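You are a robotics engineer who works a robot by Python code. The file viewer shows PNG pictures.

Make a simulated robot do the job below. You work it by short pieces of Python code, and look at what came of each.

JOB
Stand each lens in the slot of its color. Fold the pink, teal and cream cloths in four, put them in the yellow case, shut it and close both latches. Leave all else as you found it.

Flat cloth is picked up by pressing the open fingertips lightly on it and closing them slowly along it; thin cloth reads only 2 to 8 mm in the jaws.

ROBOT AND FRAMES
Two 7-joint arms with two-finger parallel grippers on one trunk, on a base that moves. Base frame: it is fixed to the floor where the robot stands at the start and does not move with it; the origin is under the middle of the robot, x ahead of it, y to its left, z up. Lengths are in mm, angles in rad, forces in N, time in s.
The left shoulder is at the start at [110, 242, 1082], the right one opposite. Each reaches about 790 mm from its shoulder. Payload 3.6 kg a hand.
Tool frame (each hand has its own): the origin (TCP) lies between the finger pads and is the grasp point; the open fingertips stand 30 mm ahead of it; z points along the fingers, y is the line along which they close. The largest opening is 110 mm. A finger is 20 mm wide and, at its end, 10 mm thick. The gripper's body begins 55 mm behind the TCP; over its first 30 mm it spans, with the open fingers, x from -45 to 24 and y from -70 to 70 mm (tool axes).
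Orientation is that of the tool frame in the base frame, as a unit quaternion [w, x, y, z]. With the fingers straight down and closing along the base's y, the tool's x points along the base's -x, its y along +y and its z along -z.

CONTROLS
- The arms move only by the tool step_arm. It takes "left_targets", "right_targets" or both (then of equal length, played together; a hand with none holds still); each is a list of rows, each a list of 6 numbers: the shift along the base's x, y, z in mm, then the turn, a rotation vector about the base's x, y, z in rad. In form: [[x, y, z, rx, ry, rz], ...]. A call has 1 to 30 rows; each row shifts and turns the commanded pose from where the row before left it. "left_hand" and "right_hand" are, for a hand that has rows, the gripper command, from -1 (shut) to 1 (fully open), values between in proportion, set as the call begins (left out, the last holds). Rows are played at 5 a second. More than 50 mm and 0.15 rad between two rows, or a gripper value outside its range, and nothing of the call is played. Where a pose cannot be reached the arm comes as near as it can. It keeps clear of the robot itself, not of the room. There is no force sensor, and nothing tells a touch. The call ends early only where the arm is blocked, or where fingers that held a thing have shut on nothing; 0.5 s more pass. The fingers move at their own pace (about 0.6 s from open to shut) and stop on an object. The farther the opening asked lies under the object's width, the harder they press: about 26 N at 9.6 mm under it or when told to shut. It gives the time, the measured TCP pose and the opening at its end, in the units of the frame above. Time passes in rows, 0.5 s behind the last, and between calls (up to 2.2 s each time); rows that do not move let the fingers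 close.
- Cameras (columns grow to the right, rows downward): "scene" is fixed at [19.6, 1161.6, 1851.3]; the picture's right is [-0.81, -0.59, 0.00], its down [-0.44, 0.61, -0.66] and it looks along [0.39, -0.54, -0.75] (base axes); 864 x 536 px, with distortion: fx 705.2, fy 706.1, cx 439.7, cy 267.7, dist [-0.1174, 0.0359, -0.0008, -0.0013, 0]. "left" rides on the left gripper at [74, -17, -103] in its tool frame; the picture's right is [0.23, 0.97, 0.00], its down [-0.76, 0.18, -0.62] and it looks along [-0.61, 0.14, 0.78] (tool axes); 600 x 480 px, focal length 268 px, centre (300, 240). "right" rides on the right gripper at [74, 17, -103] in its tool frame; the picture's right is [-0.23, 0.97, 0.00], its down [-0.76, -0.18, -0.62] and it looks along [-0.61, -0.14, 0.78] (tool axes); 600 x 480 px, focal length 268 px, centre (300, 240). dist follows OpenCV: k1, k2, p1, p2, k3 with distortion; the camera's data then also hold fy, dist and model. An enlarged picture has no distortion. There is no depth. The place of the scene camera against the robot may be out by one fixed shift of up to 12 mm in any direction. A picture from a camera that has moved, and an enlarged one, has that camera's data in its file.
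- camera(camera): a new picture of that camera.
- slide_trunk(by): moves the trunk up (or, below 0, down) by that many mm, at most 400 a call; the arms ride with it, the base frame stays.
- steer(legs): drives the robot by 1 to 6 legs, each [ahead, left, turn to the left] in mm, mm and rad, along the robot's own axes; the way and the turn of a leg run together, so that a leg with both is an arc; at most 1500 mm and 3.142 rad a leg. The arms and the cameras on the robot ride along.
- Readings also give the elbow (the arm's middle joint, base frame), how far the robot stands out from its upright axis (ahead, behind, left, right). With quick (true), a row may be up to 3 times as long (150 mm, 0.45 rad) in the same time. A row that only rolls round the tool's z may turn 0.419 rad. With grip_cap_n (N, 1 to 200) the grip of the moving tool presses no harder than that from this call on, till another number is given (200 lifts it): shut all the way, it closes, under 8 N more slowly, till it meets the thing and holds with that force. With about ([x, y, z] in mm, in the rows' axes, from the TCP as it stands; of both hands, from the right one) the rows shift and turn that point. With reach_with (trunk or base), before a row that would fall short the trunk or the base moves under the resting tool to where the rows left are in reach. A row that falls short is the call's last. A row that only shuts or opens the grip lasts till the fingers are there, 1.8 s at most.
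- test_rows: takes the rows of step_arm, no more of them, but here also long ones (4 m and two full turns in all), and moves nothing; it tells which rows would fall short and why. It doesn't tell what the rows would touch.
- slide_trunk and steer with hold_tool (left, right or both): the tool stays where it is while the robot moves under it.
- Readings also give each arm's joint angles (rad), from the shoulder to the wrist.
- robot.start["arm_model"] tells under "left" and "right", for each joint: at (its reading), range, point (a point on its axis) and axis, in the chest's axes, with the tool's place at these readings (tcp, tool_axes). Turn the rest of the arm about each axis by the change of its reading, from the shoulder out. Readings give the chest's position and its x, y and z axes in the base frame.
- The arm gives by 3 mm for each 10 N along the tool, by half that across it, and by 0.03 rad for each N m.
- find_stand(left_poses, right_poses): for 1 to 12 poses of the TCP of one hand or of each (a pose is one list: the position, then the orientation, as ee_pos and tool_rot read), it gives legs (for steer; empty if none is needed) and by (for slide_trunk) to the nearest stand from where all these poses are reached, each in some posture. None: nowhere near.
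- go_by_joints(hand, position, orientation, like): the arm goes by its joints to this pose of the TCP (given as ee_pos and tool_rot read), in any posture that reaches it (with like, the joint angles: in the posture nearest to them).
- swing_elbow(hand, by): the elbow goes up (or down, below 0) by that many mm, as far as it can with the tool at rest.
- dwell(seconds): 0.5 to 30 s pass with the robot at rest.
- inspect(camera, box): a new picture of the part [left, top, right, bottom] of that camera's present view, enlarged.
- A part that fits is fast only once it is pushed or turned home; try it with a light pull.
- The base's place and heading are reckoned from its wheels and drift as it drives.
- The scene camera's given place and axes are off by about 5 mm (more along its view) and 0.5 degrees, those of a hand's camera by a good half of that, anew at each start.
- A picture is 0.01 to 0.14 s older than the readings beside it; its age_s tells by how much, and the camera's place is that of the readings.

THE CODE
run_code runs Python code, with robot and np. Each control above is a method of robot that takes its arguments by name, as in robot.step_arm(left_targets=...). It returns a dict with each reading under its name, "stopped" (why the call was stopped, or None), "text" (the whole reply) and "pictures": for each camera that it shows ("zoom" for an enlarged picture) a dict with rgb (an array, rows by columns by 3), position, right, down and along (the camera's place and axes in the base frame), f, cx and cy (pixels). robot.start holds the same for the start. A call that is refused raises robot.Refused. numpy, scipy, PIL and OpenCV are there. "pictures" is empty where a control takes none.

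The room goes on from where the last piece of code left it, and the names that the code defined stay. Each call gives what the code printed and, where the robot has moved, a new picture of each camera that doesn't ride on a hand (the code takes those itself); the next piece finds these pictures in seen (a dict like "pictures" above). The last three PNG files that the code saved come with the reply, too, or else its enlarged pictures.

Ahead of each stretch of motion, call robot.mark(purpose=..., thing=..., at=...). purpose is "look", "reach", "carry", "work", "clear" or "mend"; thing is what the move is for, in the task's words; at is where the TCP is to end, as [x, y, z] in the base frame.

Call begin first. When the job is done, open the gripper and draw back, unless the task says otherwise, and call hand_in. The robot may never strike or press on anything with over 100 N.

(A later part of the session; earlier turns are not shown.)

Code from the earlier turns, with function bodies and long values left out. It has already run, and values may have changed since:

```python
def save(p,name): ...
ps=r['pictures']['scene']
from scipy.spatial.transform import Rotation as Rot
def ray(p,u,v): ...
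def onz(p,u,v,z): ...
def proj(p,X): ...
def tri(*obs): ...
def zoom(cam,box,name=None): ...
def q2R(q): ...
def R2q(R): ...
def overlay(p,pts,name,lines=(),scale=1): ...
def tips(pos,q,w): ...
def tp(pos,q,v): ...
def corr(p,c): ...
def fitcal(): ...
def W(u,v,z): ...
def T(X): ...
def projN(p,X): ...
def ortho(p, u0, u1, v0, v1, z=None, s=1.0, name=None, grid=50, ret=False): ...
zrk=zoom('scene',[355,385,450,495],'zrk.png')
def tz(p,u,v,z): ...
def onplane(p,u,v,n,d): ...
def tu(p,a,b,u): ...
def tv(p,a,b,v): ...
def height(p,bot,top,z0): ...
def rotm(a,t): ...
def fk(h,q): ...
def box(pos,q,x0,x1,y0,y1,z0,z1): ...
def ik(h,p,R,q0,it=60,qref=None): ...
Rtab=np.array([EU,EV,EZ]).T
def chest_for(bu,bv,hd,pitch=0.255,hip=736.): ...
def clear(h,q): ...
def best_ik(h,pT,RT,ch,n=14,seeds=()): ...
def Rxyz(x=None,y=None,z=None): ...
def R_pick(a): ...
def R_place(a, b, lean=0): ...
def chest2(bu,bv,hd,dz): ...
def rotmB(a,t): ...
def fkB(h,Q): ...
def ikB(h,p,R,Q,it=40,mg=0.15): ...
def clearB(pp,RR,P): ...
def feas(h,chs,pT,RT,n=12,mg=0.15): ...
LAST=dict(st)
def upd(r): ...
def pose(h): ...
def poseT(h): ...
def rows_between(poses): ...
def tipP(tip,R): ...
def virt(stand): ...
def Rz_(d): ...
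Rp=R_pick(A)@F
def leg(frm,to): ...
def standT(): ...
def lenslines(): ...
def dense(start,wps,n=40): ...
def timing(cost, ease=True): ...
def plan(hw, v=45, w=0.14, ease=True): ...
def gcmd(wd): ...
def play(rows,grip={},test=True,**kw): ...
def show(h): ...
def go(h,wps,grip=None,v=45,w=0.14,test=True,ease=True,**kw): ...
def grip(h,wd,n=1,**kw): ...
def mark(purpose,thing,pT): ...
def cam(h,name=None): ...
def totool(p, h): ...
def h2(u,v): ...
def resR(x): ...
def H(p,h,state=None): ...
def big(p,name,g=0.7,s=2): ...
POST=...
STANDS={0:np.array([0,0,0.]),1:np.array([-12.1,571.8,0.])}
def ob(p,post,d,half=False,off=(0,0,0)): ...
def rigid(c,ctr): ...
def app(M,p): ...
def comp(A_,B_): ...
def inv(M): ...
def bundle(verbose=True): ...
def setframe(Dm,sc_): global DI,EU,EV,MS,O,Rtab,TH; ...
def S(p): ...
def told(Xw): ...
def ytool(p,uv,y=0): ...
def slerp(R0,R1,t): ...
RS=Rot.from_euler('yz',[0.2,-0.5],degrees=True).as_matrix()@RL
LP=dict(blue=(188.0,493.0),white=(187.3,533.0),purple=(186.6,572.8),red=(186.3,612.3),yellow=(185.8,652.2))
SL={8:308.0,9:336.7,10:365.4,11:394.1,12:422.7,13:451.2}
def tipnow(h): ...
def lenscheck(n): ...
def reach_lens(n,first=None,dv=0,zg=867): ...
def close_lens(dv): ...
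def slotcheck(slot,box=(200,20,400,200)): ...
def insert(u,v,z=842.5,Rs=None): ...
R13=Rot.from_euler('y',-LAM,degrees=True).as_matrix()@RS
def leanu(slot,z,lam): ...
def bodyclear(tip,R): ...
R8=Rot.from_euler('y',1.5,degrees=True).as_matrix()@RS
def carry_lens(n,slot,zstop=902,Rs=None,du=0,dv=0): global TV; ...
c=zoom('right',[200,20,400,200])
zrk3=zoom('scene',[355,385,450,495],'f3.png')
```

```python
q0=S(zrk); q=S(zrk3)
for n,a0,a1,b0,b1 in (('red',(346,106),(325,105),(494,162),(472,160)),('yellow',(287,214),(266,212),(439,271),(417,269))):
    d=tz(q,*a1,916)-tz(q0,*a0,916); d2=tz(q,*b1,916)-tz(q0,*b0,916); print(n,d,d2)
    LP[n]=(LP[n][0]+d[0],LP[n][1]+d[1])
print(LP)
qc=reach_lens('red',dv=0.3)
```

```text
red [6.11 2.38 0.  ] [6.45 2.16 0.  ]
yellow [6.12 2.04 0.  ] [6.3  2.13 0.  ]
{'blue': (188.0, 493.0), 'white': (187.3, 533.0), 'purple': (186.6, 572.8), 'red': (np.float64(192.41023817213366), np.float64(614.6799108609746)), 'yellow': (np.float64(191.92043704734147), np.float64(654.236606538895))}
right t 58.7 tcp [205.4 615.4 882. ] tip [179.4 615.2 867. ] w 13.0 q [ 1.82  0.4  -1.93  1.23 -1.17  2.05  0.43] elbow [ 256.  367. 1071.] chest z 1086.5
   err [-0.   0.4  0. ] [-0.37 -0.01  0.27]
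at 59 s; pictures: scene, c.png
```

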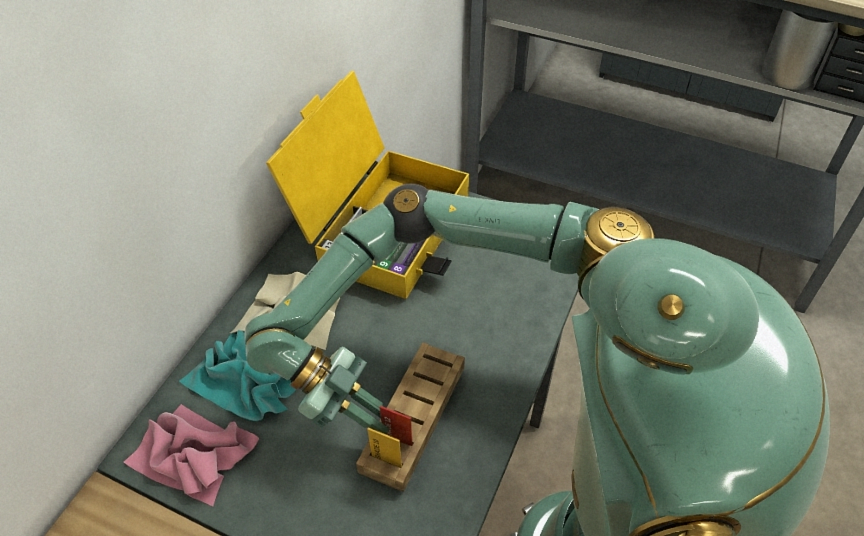

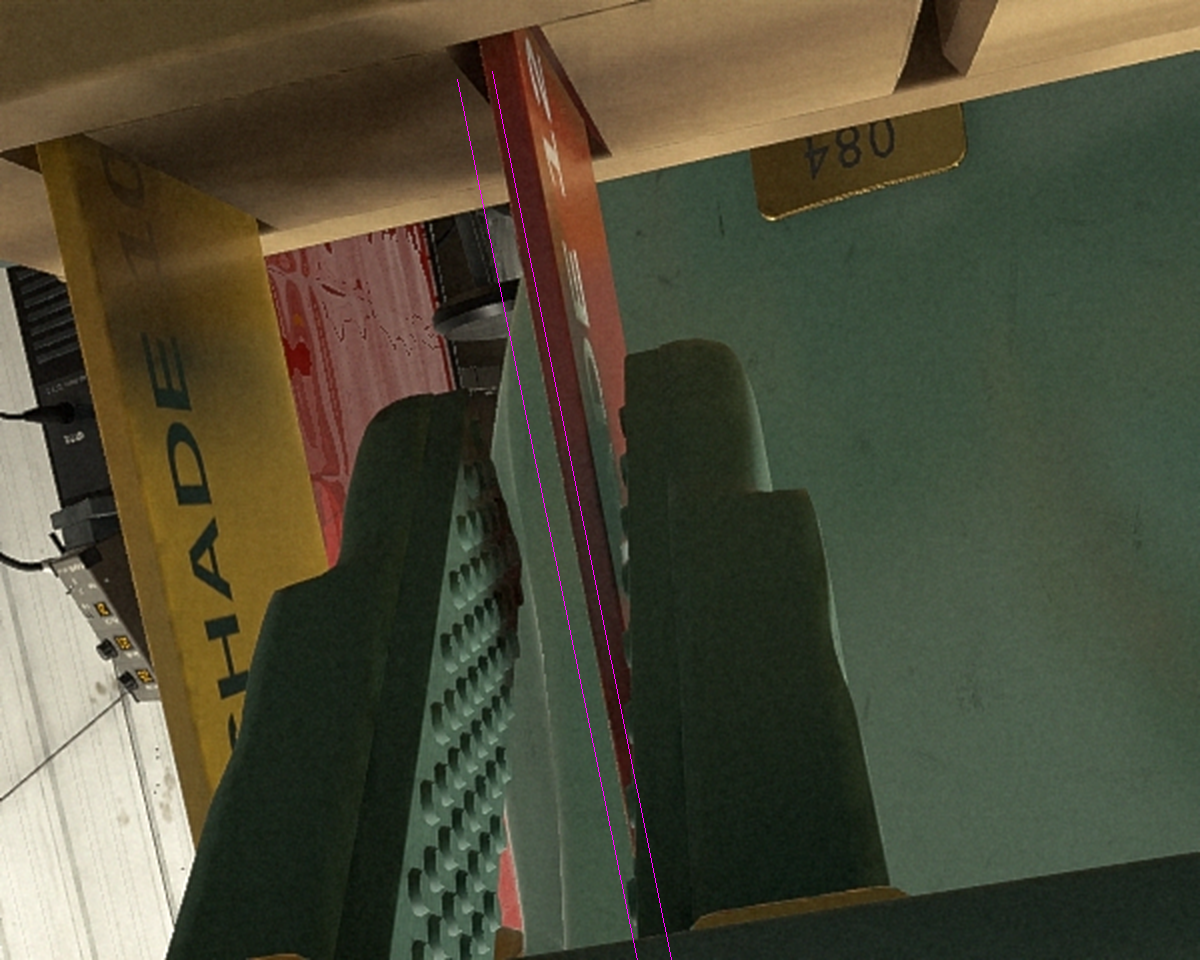

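```python
close_lens(-2.0)
def carry_lens(n,slot,zstop=902,Rs=None,du=0,dv=0):
    global TV
    Rs=RS if Rs is None else Rs
    p0=tipnow('right'); TV=246.0+(867.4-p0[2])+dv; u=SL[slot]+du
    mark('carry',n+' lens',tipP([SL[slot],TV,843],Rs)[0])
    go('right',[tipP(p0+[0,0,25],Rp),tipP(p0+[0,0,52],Rp),tipP([245,p0[1]-35,948],slerp(Rp,Rs,0.12)),tipP([min(u,430)-10,268,945],slerp(Rp,Rs,0.9)),tipP([u,TV,zstop],Rs)],v=40)
    print('TV',TV); return slotcheck(slot)
qc=carry_lens('red',12,dv=-2.3)
```

```text
width 1.9
right t 63.6 tcp [422.7 228.  928.2] tip [422.9 242.9 902.2] w 1.9 q [ 2.2   1.44 -1.98  1.3  -1.53  1.69 -1.83] elbow [ 137.   78. 1096.] chest z 1086.6
   err [-0.8 -1.1  0.2] [-0.17 -0.39 -0.11]
TV 244.10885409058977
at 64 s; pictures: scene, c.png
```

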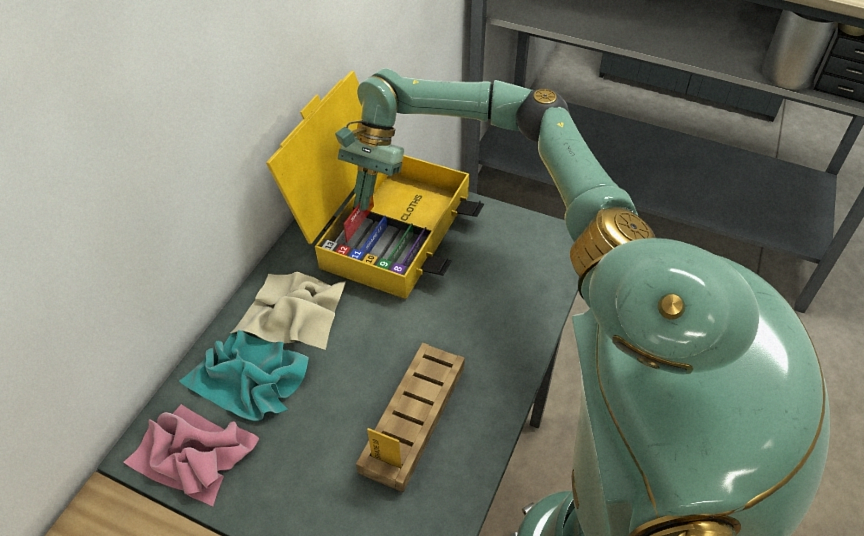

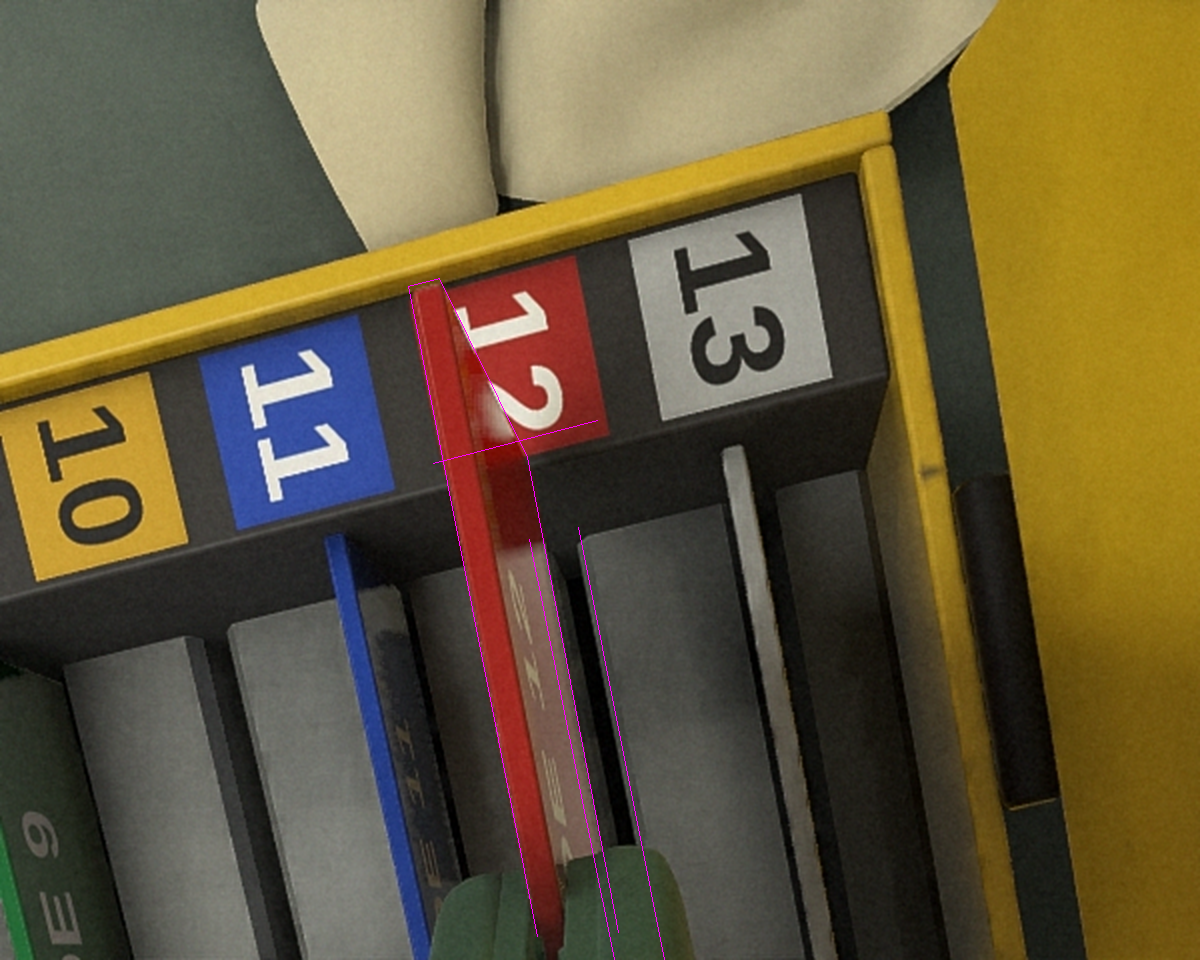

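```python
insert(423.8,242.8,843)
c=zoom('right',[200,20,400,200]); big(c,'f1.png',1)
assert abs(tipnow('right')[2]-843)<1.5
mark('clear','red lens',tipP([422,238,882],RS)[0]); grip('right',14)
zoom('scene',[320,200,430,285],'f2.png')
qc=reach_lens('yellow',dv=-1.3)
```

```text
right t 65.1 tcp [424.5 228.1 869. ] tip [424.4 243.2 843.1] w 1.9 q [ 2.13  1.41 -2.11  1.26 -1.35  1.49 -1.86] elbow [ 145.   85. 1090.] chest z 1086.4
   err [0.8 0.3 0. ] [0.19 0.45 0.04]
right width 13.8
right t 70.1 tcp [205.1 653.8 882.1] tip [179.1 653.7 867.1] w 13.8 q [ 1.8   0.28 -1.92  1.07 -1.17  2.09  0.4 ] elbow [ 248.  405. 1064.] chest z 1085.3
   err [0.2 0.9 0.1] [-0.07 -0.04  0.1 ]
at 70 s; pictures: scene, f1.png, f2.png, c.png
```

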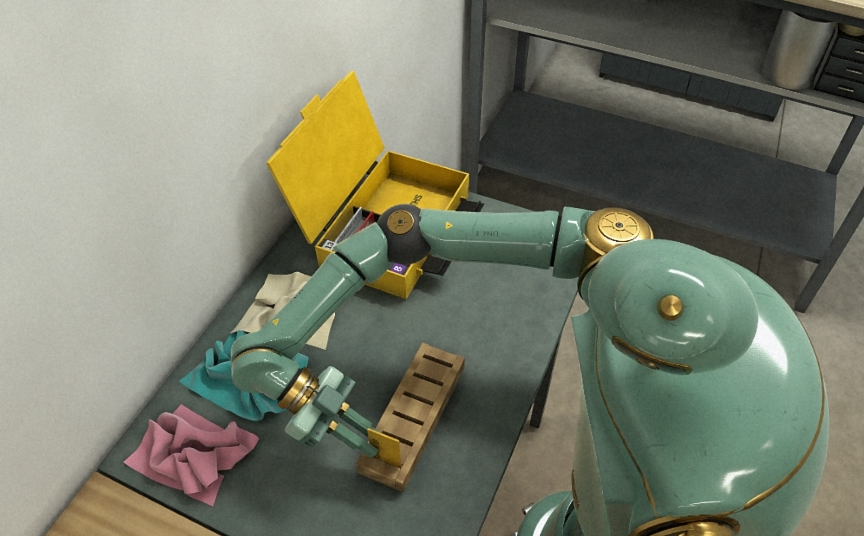

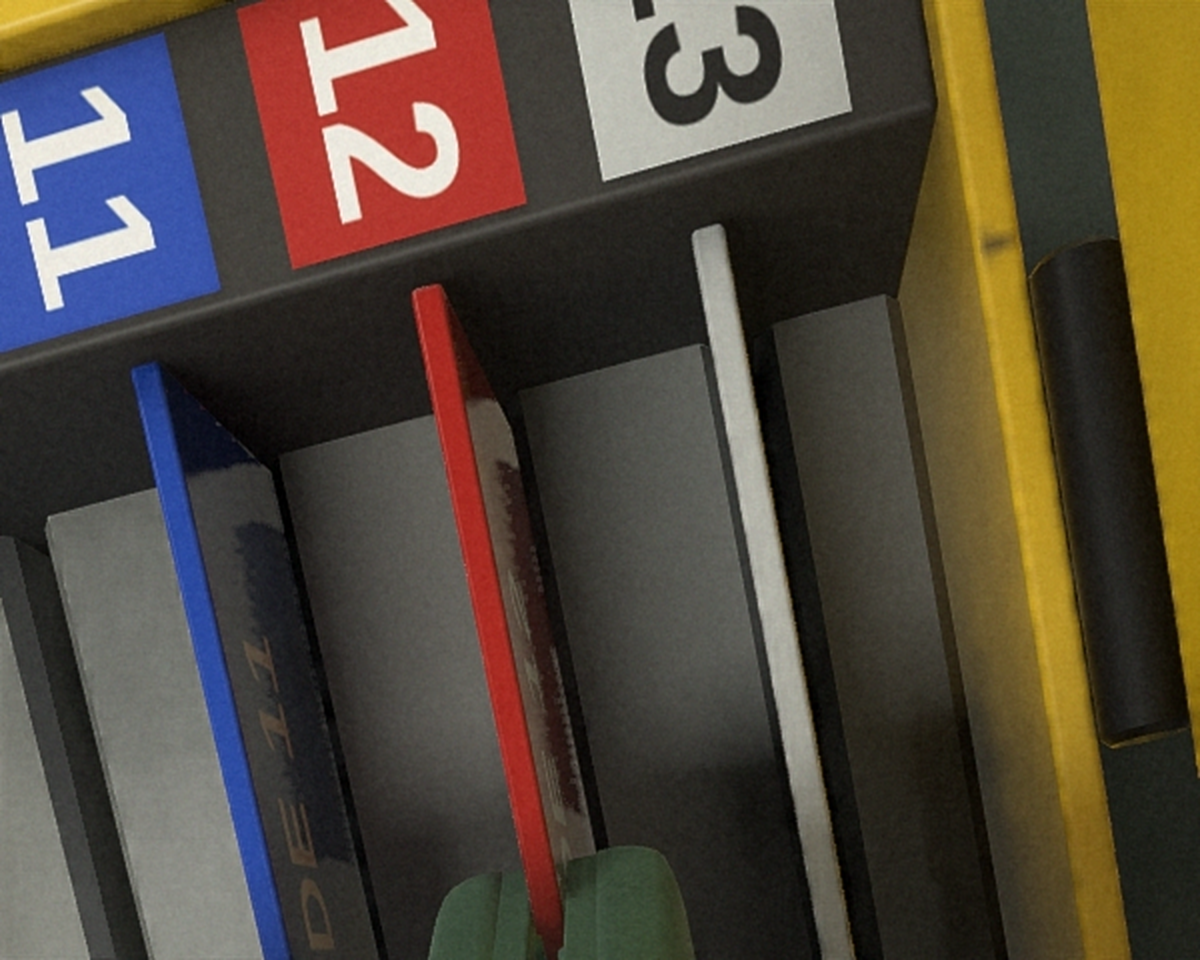

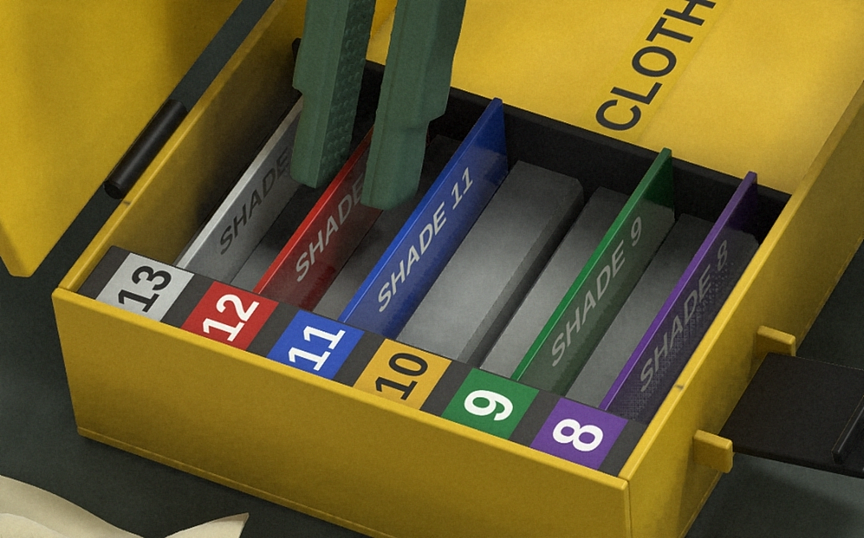

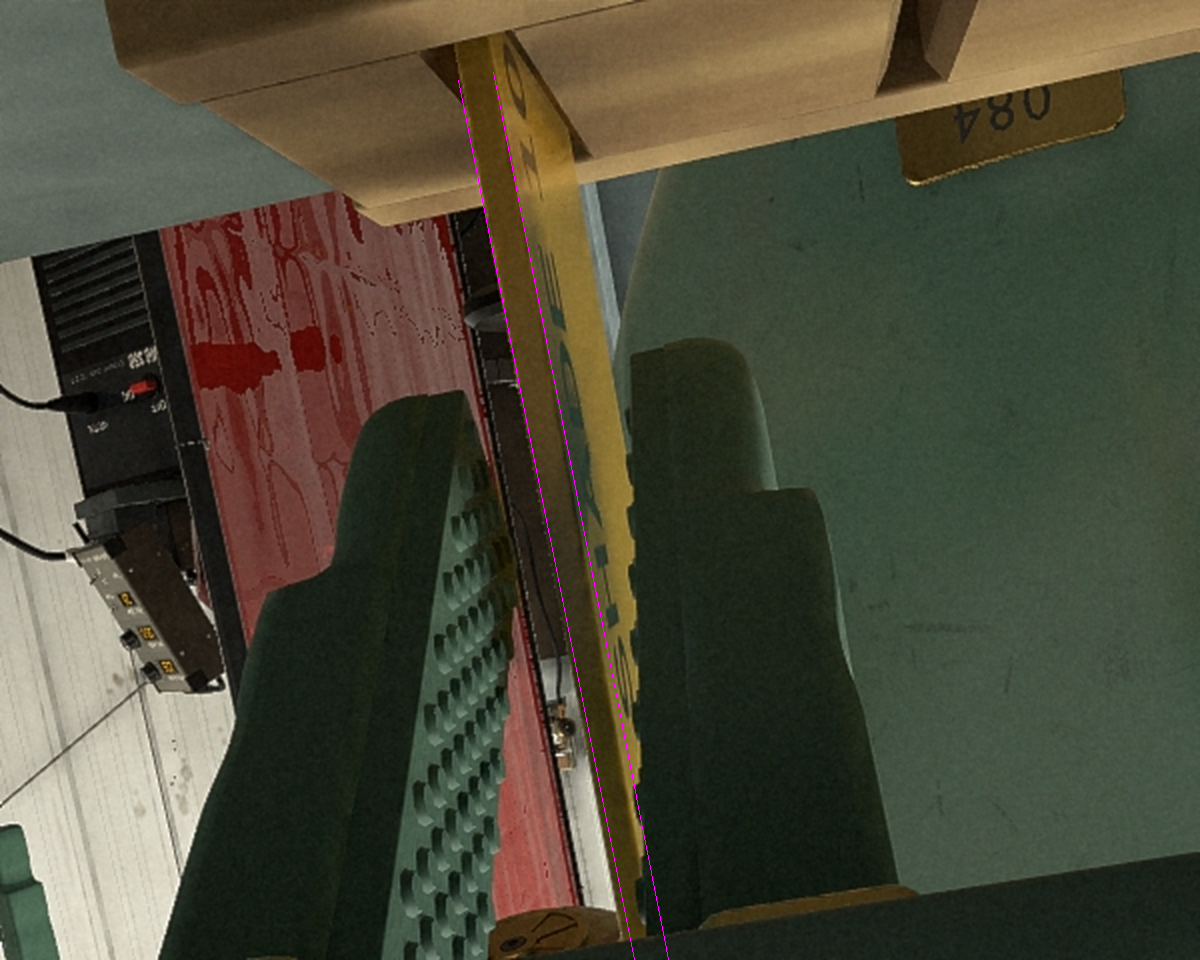

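```python
close_lens(0.3)
qc=carry_lens('yellow',10,dv=-2.6)
zcl=zoom('scene',[115,390,270,515],'f2.png')
```

```text
width 1.9
right t 75.1 tcp [365.6 227.9 927.4] tip [365.6 242.8 901.4] w 1.9 q [ 2.37  1.64 -2.04  1.59 -1.66  1.74 -1.7 ] elbow [  89.   47. 1071.] chest z 1085.3
   err [-0.2 -0.6 -0.6] [-0.09  0.27 -0.1 ]
TV 243.44374571164045
at 75 s; pictures: scene, c.png, f2.png
```

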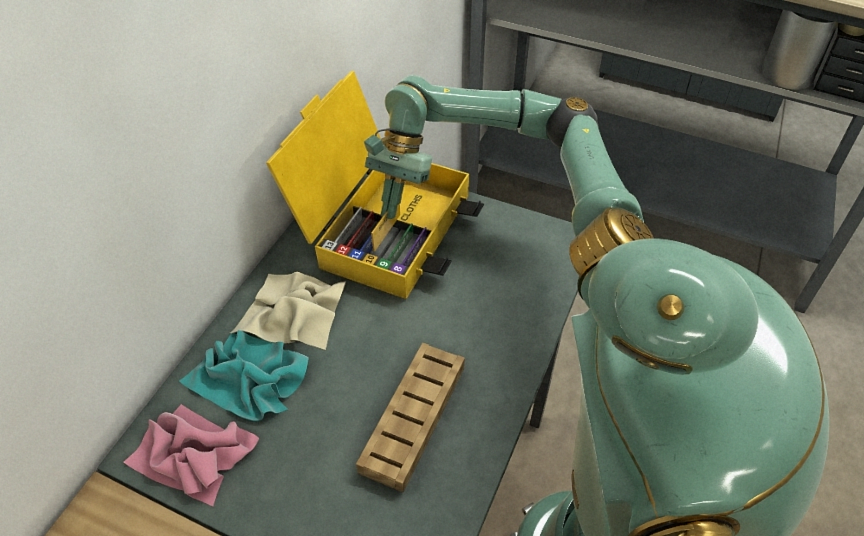

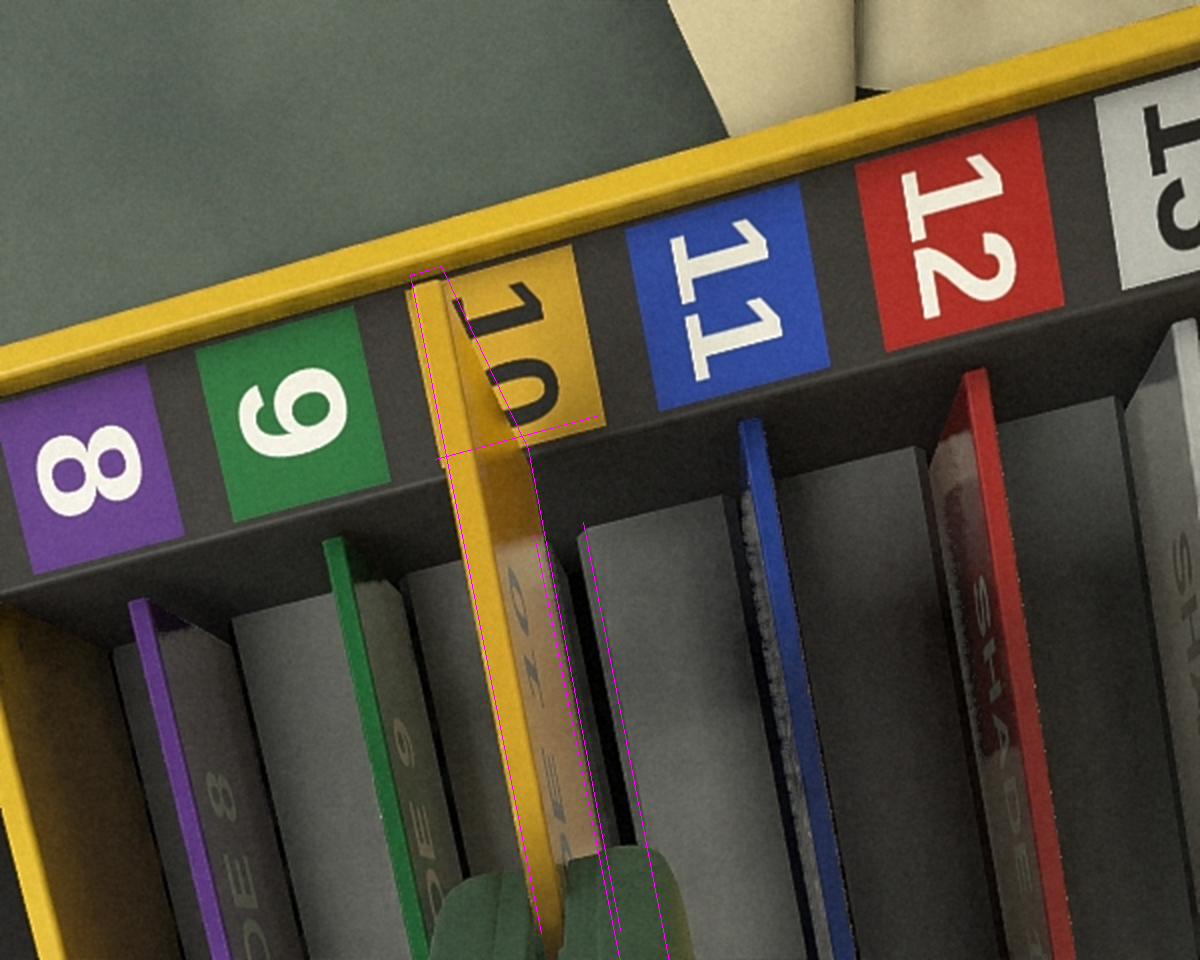

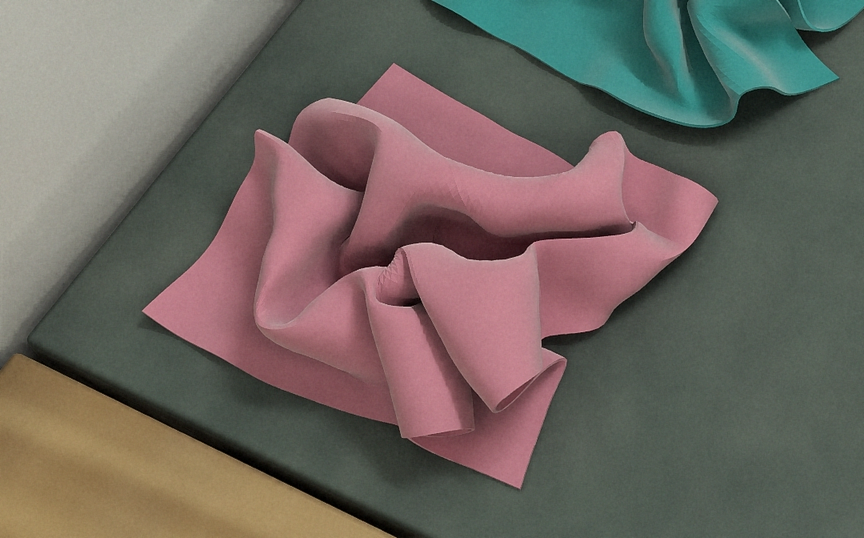

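```python
insert(365.8,243.0,843)
assert abs(tipnow('right')[2]-843)<1.5
mark('clear','yellow lens',tipP([365,238,882],RS)[0]); grip('right',14)
zoom('scene',[320,200,430,285],'f1.png')
zcl=zoom('scene',[110,260,360,515])
ortho(S(zcl),330,620,320,860,z=803,s=2.2,name='o.png')
zct=zoom('scene',[170,265,355,430],'f2.png')
```

```text
right t 76.9 tcp [365.8 228.4 869.4] tip [366.  243.5 843.4] w 1.9 q [ 2.26  1.64 -2.12  1.58 -1.54  1.5  -1.71] elbow [  90.   48. 1069.] chest z 1085.2
   err [0.1 0.4 0.4] [ 0.11 -0.21  0.03]
right width 13.8
at 78 s; pictures: scene, f1.png, o.png, f2.png
```

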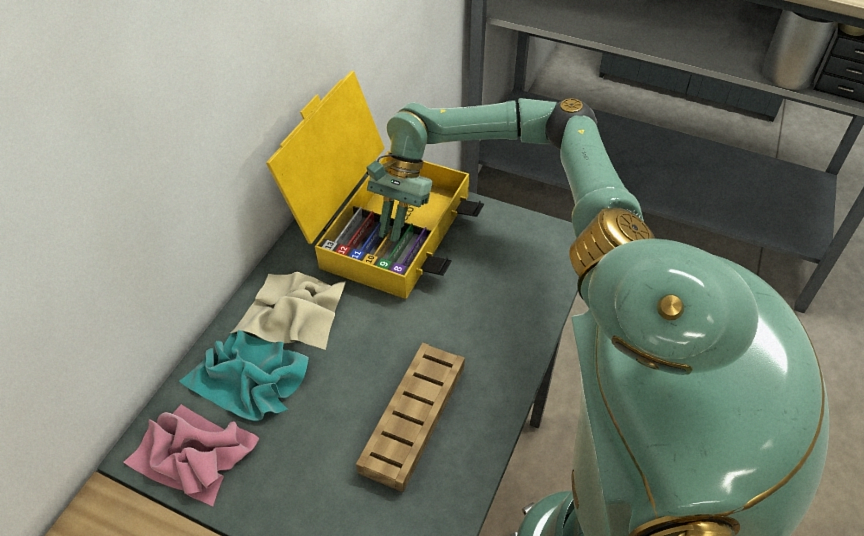

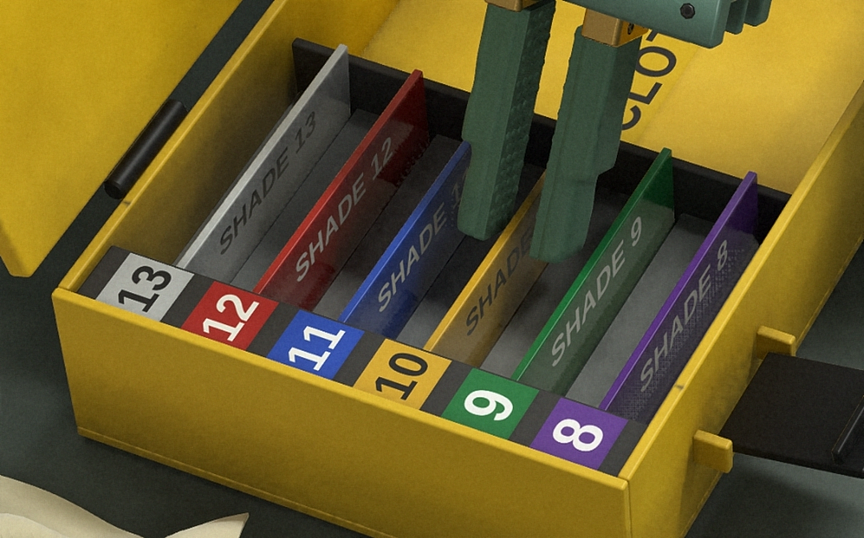

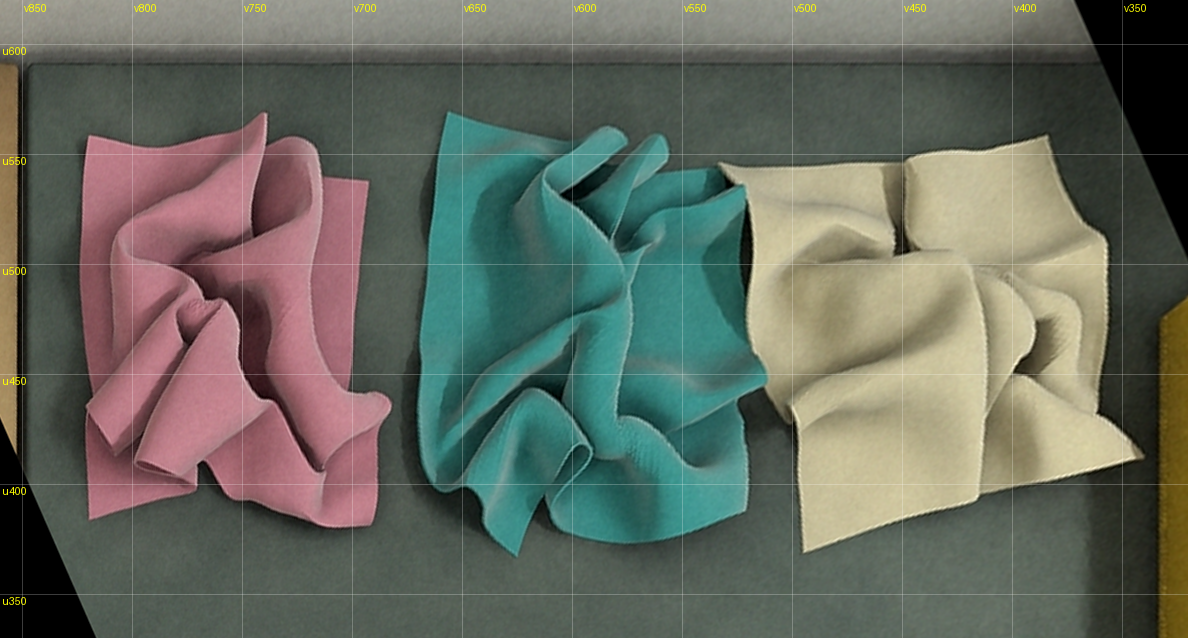

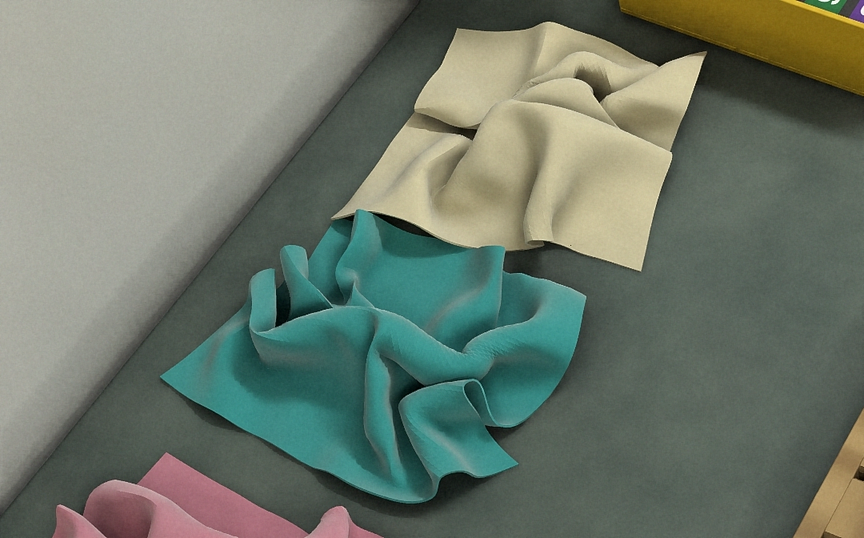

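```python
def Rc_(h,pitch=0,out=0,yaw=0):
    # corner pinch: closes along u, camera outward; pitch>0: fingers point forward; out>0: wrist leans outward
    s=1 if h=='left' else -1
    R0=Rxyz(x=np.array([0,s,0.]),z=np.array([0,0,-1.]))
    return Rot.from_euler('z',yaw,degrees=True).as_matrix()@Rot.from_euler('y',-pitch,degrees=True).as_matrix()@Rot.from_euler('x',-s*out,degrees=True).as_matrix()@R0
G=[(bu,bv,hd,dz) for bu in (-240,-280) for bv in range(480,721,40) for hd in (-0.3,-0.15,0,0.15) for dz in (-45,-25,0)]
sets={'pinkpick':[('left',[402,808,800],Rc_('left',0,5)),('right',[400,700,800],Rc_('right',0,5))],
 'hang':[('left',[250,830,1060],Rc_('left',25,5)),('right',[250,605,1060],Rc_('right',25,5))],
 'lay':[('left',[250,830,800],Rc_('left')),('right',[250,605,800],Rc_('right')),('left',[370,830,930],Rc_('left',10)),('right',[370,605,930],Rc_('right',10))],
 'mid':[('right',[292,718,800],Rxyz(x=np.array([1,0,0.]),z=np.array([0,0,-1.])))],
 'case':[('right',[440,110,940],Rc_('right')),('right',[320,110,805],Rc_('right'))],
 'cream':[('left',[388,485,800],Rc_('left')),('right',[410,370,800],Rc_('right',0,10))],
 'teal':[('left',[388,630,800],Rc_('left',0,8)),('right',[400,535,800],Rc_('right',0,8))]}
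OKS={}
for k,ps_ in sets.items():
    good=np.ones(len(G),bool)
    for h,tip,R in ps_:
        ok,_=feas(h,[chest2(*x) for x in G],np.array(tip,float)-R[:,2]*30,R,16,0.2); good&=ok.any(1)
    OKS[k]=good; print(k,good.sum())
tot=sum(v.astype(int) for v in OKS.values())
for i in np.argsort(-tot)[:30]: print(G[i],[k for k in OKS if not OKS[k][i]])
```

```text
pinkpick 48
hang 68
lay 85
mid 66
case 64
cream 66
teal 96
(-280, 560, 0.15, -25) ['cream']
(-280, 600, 0.15, -25) ['cream']
(-240, 520, 0.15, -45) ['hang', 'cream']
(-240, 520, 0.15, -25) ['hang', 'cream']
(-240, 600, 0.15, 0) ['case', 'cream']
(-240, 640, 0, -25) ['hang', 'cream']
(-240, 640, 0.15, -25) ['hang', 'cream']
(-240, 520, 0, 0) ['pinkpick', 'mid']
(-240, 600, 0, -25) ['hang', 'cream']
(-240, 600, 0, -45) ['hang', 'lay']
(-240, 600, 0.15, -25) ['hang', 'cream']
(-240, 560, 0.15, -45) ['hang', 'cream']
(-240, 560, 0.15, -25) ['hang', 'cream']
(-240, 560, 0.15, 0) ['pinkpick', 'cream']
(-240, 680, 0.15, -25) ['cream', 'teal']
(-240, 600, 0.15, -45) ['hang', 'cream']
(-280, 560, 0.15, -45) ['hang', 'cream']
(-280, 520, 0, -25) ['pinkpick', 'mid']
(-280, 520, 0.15, -25) ['pinkpick', 'cream']
(-280, 520, 0.15, -45) ['hang', 'cream']
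(-240, 680, 0, 0) ['case', 'cream']
(-240, 720, 0, -25) ['case', 'cream']
(-280, 600, 0, -45) ['hang', 'cream']
(-240, 640, 0.15, -45) ['hang', 'cream']
(-280, 720, 0, -25) ['case', 'cream']
(-280, 720, 0, -45) ['case', 'cream']
(-280, 680, 0, -25) ['case', 'cream']
(-280, 640, 0.15, -45) ['hang', 'cream']
(-280, 640, 0, -25) ['case', 'cream']
(-280, 640, 0, -45) ['hang', 'cream']
at 78 s; pictures: none, as the robot has not moved
```

```python
SP=(-245,620,0.1); f=virt(SP)
def TT(p,R): return T(p),Rtab.T@R
rdyL=f(*tipP([330,815,930],Rc_('left',10,5))); rdyR=f(*tipP([330,650,930],Rc_('right',10,5)))
print(TT(*rdyL)[0],TT(*rdyR)[0]); show('left'); show('right')
Rfw=Rxyz(x=np.array([1,0,0.]),z=np.array([0,0,-1.]))
t=tipnow('right'); R0=poseT('right')[1]
wpR=[tipP([t[0],t[1]-6,885],R0),tipP([330,400,950],slerp(R0,Rz_(15)@Rfw,0.8)),TT(*rdyR)]
pL,RL0=poseT('left'); eL=TT(*rdyL)
wpL=[(pL+[25,-3,5],slerp(RL0,eL[1],0.04)),(np.array([-170,1000,1000.]),slerp(RL0,eL[1],0.45)),eL]
def Wp(w): return W(*w[0]),Rtab@w[1]
seqL=[tipP([402,808,800],Rc_('left',0,5)),tipP([250,830,1060],Rc_('left',25,5)),tipP([370,830,930],Rc_('left',10)),tipP([250,830,800],Rc_('left'))]
seqR=[tipP([400,680,800],Rc_('right',0,5)),tipP([250,605,1060],Rc_('right',25,5)),tipP([370,605,930],Rc_('right',10)),tipP([250,605,800],Rc_('right'))]
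r=robot.test_rows(left_targets=rows_between([pose('left')]+[Wp(w) for w in wpL]+[f(*s) for s in seqL]),right_targets=rows_between([pose('right')]+[Wp(w) for w in wpR]+[f(*s) for s in seqR])); print(r['text'])
seq2=[tipP([330,650,850],Rc_('right')),tipP([292,718,800],Rfw),tipP([292,718,950],Rfw),tipP([430,110,950],Rc_('right',10)),tipP([320,110,805],Rc_('right'))]
r=robot.test_rows(right_targets=rows_between([pose('right')]+[Wp(w) for w in wpR]+[f(*s) for s in seq2])); print(r['text'])
```

```text
[209.44 875.78 959.43] [267.21 715.65 959.43]
left t 77.5 tcp [-407.4 1088.9  998.3] tip [-407.4 1089.   968.3] w 109.9 q [ 2.03  0.56  1.22  2.    0.59  2.12 -0.2 ] elbow [-127. 1038. 1141.] chest z 1085.2
right t 77.5 tcp [366.1 228.4 869.8] tip [366.3 243.4 843.8] w 13.8 q [ 2.26  1.64 -2.12  1.58 -1.54  1.5  -1.71] elbow [  90.   48. 1069.] chest z 1085.2
left hand would fall short: row 3, 4, 5, 6, 7 (row 3: joint 1, 2 at its end (1 is at the shoulder); short by 313.0 mm and 0.716 rad; another posture of the arm reaches the last pose; with reach_with the robot looks for a place from which the rows are in reach)
every row is in reach
at 78 s; pictures: scene
```

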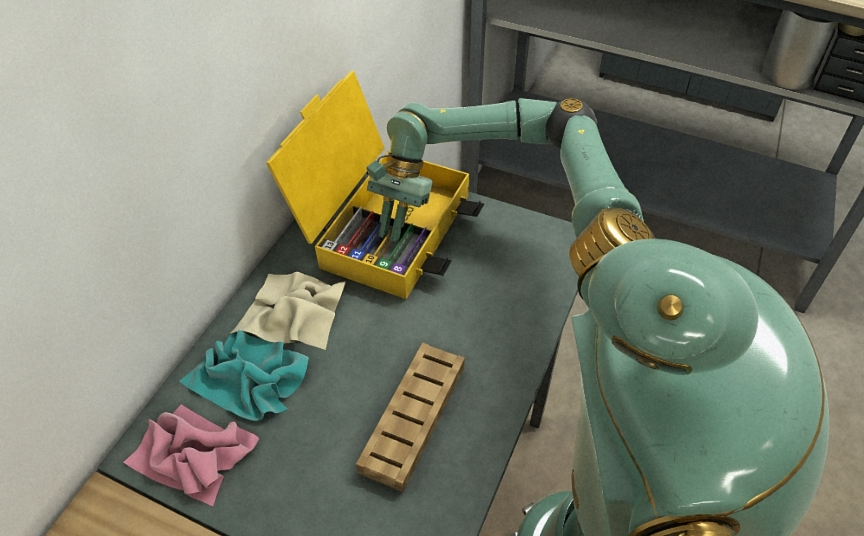

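```python
pl=cam('left','l.png')
ch=chest2(*SP,0)
for nm,(p,R) in dict(hover=tipP([350,815,900],Rc_('left',5,5)),pinch=tipP([402,808,800],Rc_('left',0,5)),hang=tipP([250,830,1060],Rc_('left',25,5)),lay=tipP([250,830,800],Rc_('left'))).items():
    ok,Q=feas('left',[ch],p,R,300,0.1); Q=Q[0][ok[0]]
    for sg in (-1,1):
        Qs=Q[np.sign(Q[:,5])==sg]
        if len(Qs)==0: continue
        Qs=Qs[np.argsort(Qs[:,2])]
        for q in Qs[np.linspace(0,len(Qs)-1,5).astype(int)]: print('  ',nm,q,'elbow',(ch[1]@fk('left',q)[2][3]+ch[0]).round())
```

```text
hover [ 2.4   0.29 -2.42  1.42  2.64 -1.16 -0.67] elbow [  99.  968. 1229.]
   hover [ 1.84  0.5  -1.48  1.42  2.17 -1.88 -0.15] elbow [ 114. 1023. 1089.]
   hover [ 1.61  0.44 -1.11  1.42  2.1  -2.22  0.  ] elbow [ 117. 1009. 1033.]
   hover [ 1.42  0.31 -0.75  1.42  2.13 -2.66  0.23] elbow [118. 975. 981.]
   hover [ 1.39  0.28 -0.7   1.42  2.16 -2.76  0.29] elbow [118. 967. 974.]
   hover [ 2.41  0.28 -2.44  1.42 -1.1   1.15  1.83] elbow [  99.  965. 1232.]
   hover [ 2.2   0.44 -2.05  1.42 -1.58  1.43  1.91] elbow [ 106. 1007. 1177.]
   hover [ 1.77  0.49 -1.36  1.42 -2.31  1.98  1.73] elbow [ 115. 1021. 1071.]
   hover [ 1.67  0.47 -1.21  1.42 -2.49  2.12  1.64] elbow [ 116. 1015. 1048.]
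   hover [ 1.58  0.43 -1.06  1.42 -2.69  2.27  1.52] elbow [ 117. 1006. 1025.]
   pinch [ 2.02  0.12 -2.37  0.89  2.72 -1.31 -0.81] elbow [ 147.  919. 1121.]
   pinch [ 1.68  0.25 -1.5   0.89  2.06 -1.77 -0.49] elbow [ 140.  950. 1040.]
   pinch [ 1.43  0.14 -0.84  0.89  1.67 -2.16 -0.39] elbow [132. 923. 980.]
   pinch [ 1.29 -0.12 -0.17  0.89  1.14 -2.46 -0.47] elbow [123. 858. 948.]
   pinch [ 1.29 -0.29  0.21  0.89  0.69 -2.44 -0.67] elbow [120. 816. 953.]
   pinch [ 2.04  0.09 -2.45  0.89 -1.05  1.28  1.57] elbow [ 147.  913. 1127.]
   pinch [ 1.73  0.25 -1.62  0.89 -2.03  1.7   1.59] elbow [ 142.  950. 1052.]
   pinch [ 1.57  0.22 -1.23  0.89 -2.49  1.93  1.46] elbow [ 137.  944. 1013.]
   pinch [ 1.28 -0.24  0.09  0.89  2.06  2.46  0.63] elbow [121. 828. 950.]
   pinch [ 1.29 -0.3   0.24  0.89  1.92  2.44  0.58] elbow [120. 813. 954.]
   hang [ 2.83  0.7  -2.17  2.04  2.3  -1.29 -0.18] elbow [ -29. 1069. 1286.]
   hang [ 2.24  0.81 -1.46  2.04  2.26 -1.88  0.17] elbow [  32. 1098. 1180.]
   hang [ 1.78  0.67 -0.88  2.04  2.45 -2.53  0.57] elbow [  81. 1071. 1089.]
   hang [-0.4   2.4   1.07  2.04  2.28 -1.38 -0.12] elbow [ -19. 1078. 1270.]
   hang [-1.05  2.35  1.87  2.04  2.28 -2.04  0.26] elbow [  47. 1095. 1153.]
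   hang [ 2.82  0.71 -2.17  2.04 -1.56  1.29  2.24] elbow [ -29. 1069. 1286.]
   hang [ 1.92  0.74 -1.06  2.04 -2.45  2.28  1.89] elbow [  66. 1086. 1119.]
   hang [-0.29  2.45  0.94  2.04 -1.53  1.26  2.24] elbow [ -32. 1066. 1291.]
   hang [-0.54  2.36  1.25  2.04 -1.78  1.52  2.22] elbow [  -4. 1089. 1244.]
   hang [-1.05  2.35  1.87  2.04 -2.23  2.05  2.03] elbow [  47. 1095. 1153.]
   lay [ 2.32  0.38 -2.46  1.81  2.23 -0.99 -0.35] elbow [ 100.  998. 1202.]
   lay [ 1.78  0.66 -1.71  1.81  2.02 -1.7   0.01] elbow [  86. 1064. 1067.]
   lay [ 1.31  0.59 -1.09  1.81  2.03 -2.3   0.24] elbow [  68. 1047.  958.]
   lay [ 1.15  0.5  -0.86  1.81  2.12 -2.62  0.4 ] elbow [  60. 1023.  918.]
   lay [ 1.1   0.46 -0.8   1.81  2.18 -2.76  0.48] elbow [  57. 1013.  906.]
   lay [ 2.31  0.39 -2.45  1.81 -1.46  1.01  2.27] elbow [ 100. 1001. 1199.]
   lay [ 1.98  0.61 -1.97  1.81 -1.94  1.47  2.21] elbow [  92. 1055. 1112.]
   lay [ 1.58  0.66 -1.45  1.81 -2.39  1.93  1.98] elbow [  80. 1064. 1021.]
   lay [ 1.41  0.63 -1.23  1.81 -2.62  2.15  1.83] elbow [  73. 1056.  982.]
   lay [ 1.35  0.6  -1.14  1.81 -2.72  2.24  1.75] elbow [  70. 1051.  968.]
at 78 s; pictures: l.png
```

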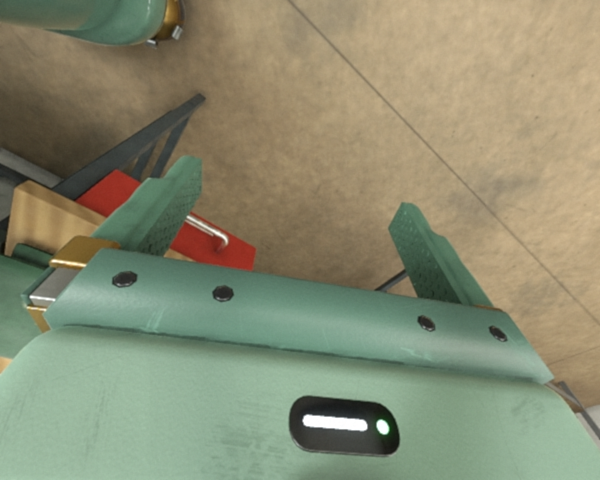

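```python
print('bench corner',tz(pl,17,185,800),tz(pl,30,181,780),'leg foot',tz(pl,201,97,0),'drawer',tz(pl,120,171,760),tz(pl,255,248,760))
p0=robot.start['pictures']['left']; q=app(DI,p0)
print('feet',[tz(q,*x,0) for x in ((178,109),(389,110),(410,73))])
# base outline from the first scene picture
q=app(MS,ps)
for x in ((607,465),(640,490),(762,496),(792,478),(640,404)): print(onz(q,*x,50))
```

```text
bench corner [-127.87  866.13  800.  ] [-122.78  866.95  780.  ] leg foot [-77.42 886.3    0.  ] drawer [-194.37  948.53  760.  ] [-193.15 1164.29  760.  ]
feet [array([48.43, 38.59,  0.  ]), array([ 45.42, 836.09,   0.  ]), array([-74.75, 883.94,   0.  ])]
[152.61 202.53  50.  ]
[ 44.64 215.76  50.  ]
[-240.23   39.78   50.  ]
[-292.63  -59.64   50.  ]
[163.82 -25.81  50.  ]
at 78 s; pictures: none, as the robot has not moved
```

```python
SP=(-238,585,0.15); f=virt(SP)
rdyR=f(*tipP([335,665,930],Rc_('right',10,5)))
wpR=[tipP([t[0],t[1]-6,885],R0),tipP([330,400,950],slerp(R0,Rz_(15)@Rfw,0.8)),TT(*rdyR)]
r=robot.test_rows(right_targets=rows_between([pose('right')]+[Wp(w) for w in wpR]+[f(*s) for s in [tipP([405,700,800],Rc_('right',0,5))]+seqR[1:]+seq2])); print(r['text'])
assert 'every row' in r['text']
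mark('reach','pink cloth',TT(*rdyR)[0])
go('right',wpR,v=45)
s0=standT(); r=upd(robot.steer(legs=[leg(s0,SP)])); print(r['stopped'],standT()); show('right'); show('left')
STANDS[2]=np.array([*LAST['robot x, y, heading'][:2],0.])
pr=cam('right'); big(pr,'r.png',1); pl=cam('left','l.png')
```

```text
every row is in reach
right t 82.6 tcp [260.3 735.9 959. ] tip [264.5 739.8 929.6] w 13.8 q [ 2.01  0.22 -1.62  1.47 -2.09  1.77  2.41] elbow [ 238.  421. 1137.] chest z 1086.3
   err [-0.7 -0.4 -0.4] [-0.21 -0.03  0.13]
None [-236.41  586.92    0.14]
right t 84.3 tcp [332.6 656.8 958.8] tip [337.8 659.2 929.4] w 13.8 q [ 2.01  0.22 -1.62  1.46 -2.09  1.77  2.41] elbow [ 217.  363. 1137.] chest z 1086.3
left t 84.3 tcp [-197.6 1194.8  998. ] tip [-197.6 1194.8  968. ] w 109.9 q [ 2.03  0.56  1.23  2.    0.59  2.11 -0.2 ] elbow [  54. 1061. 1142.] chest z 1086.3
at 84 s; pictures: scene, r.png, l.png
```

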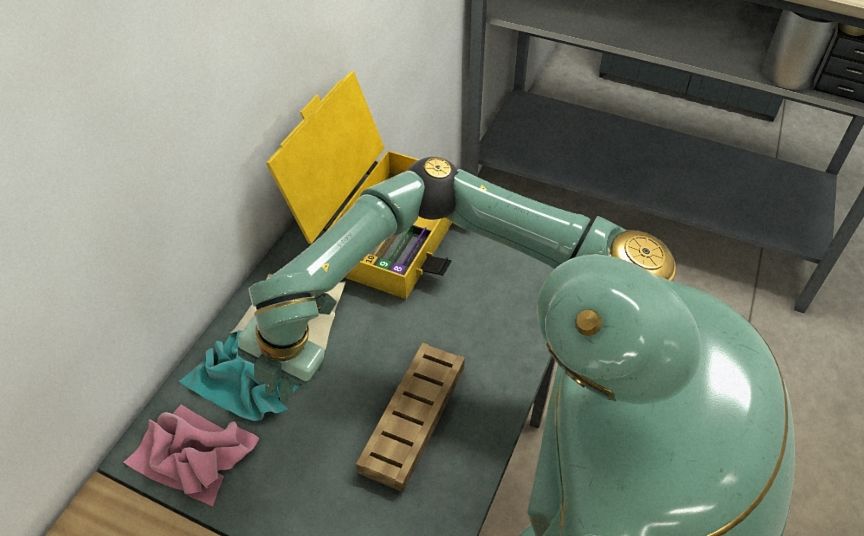

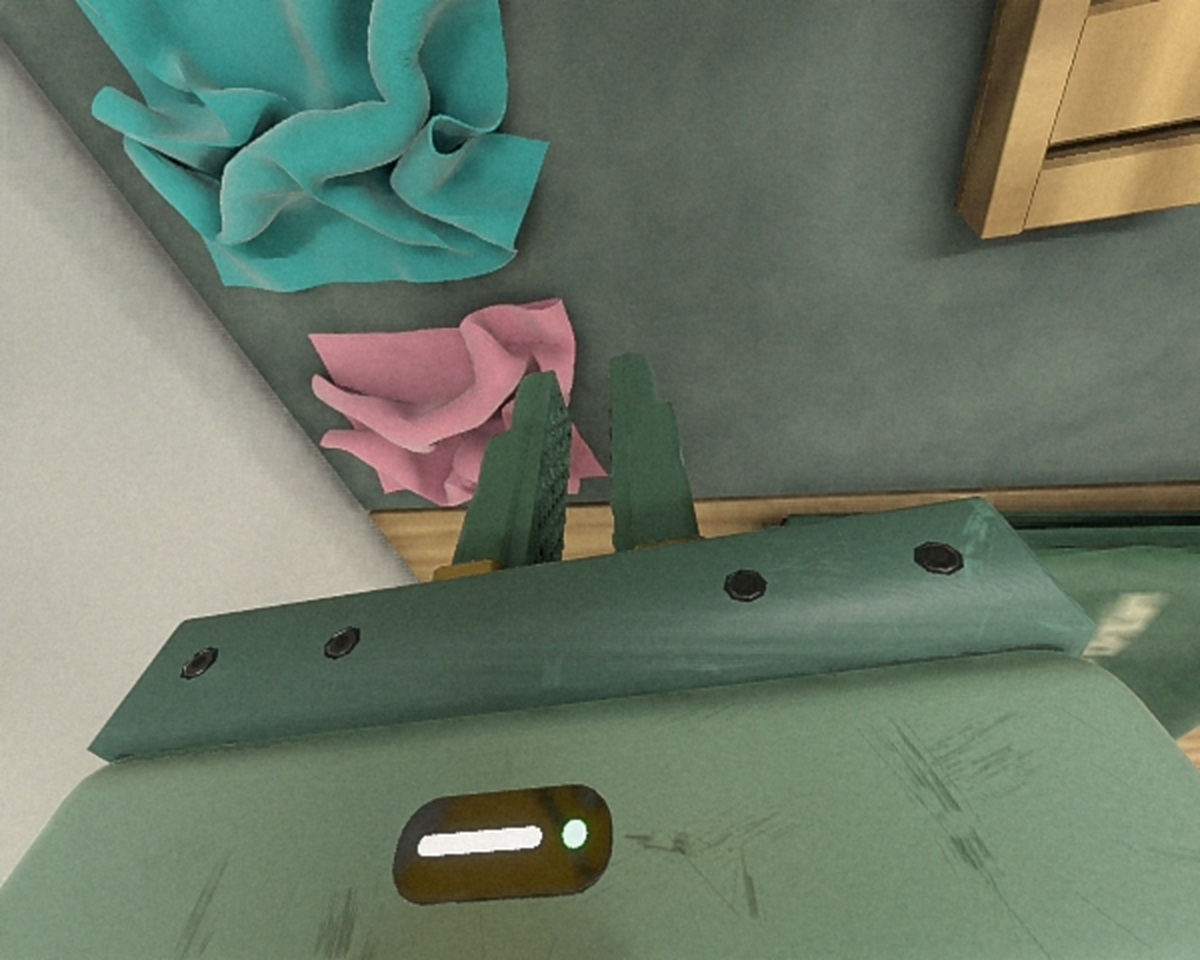

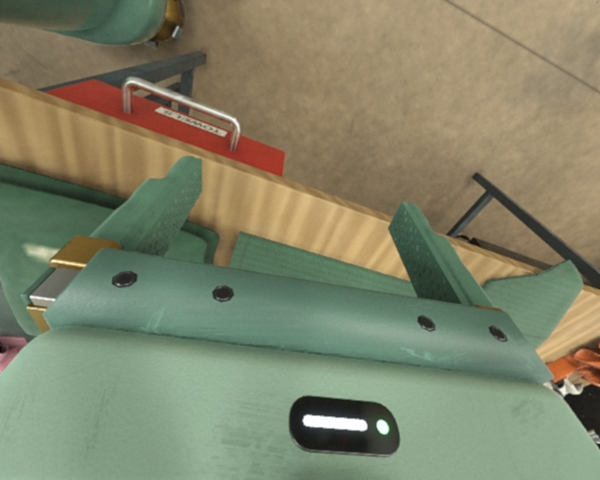

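```python
g1=zoom('right',[145,130,325,265]); big(g1,'g1.png',0.9)
g2=zoom('scene',[165,405,275,512],'g2.png')
g3=zoom('right',[30,0,290,160]); big(g3,'g3.png',0.9)
g4=zoom('scene',[350,335,480,500])
pr4=pr; ST4=dict(LAST); POST['R4']=('right',LAST['right_ee_pos'],LAST['right_tool_rot'],2)
```

```text
at 84 s; pictures: g1.png, g2.png, g3.png
```

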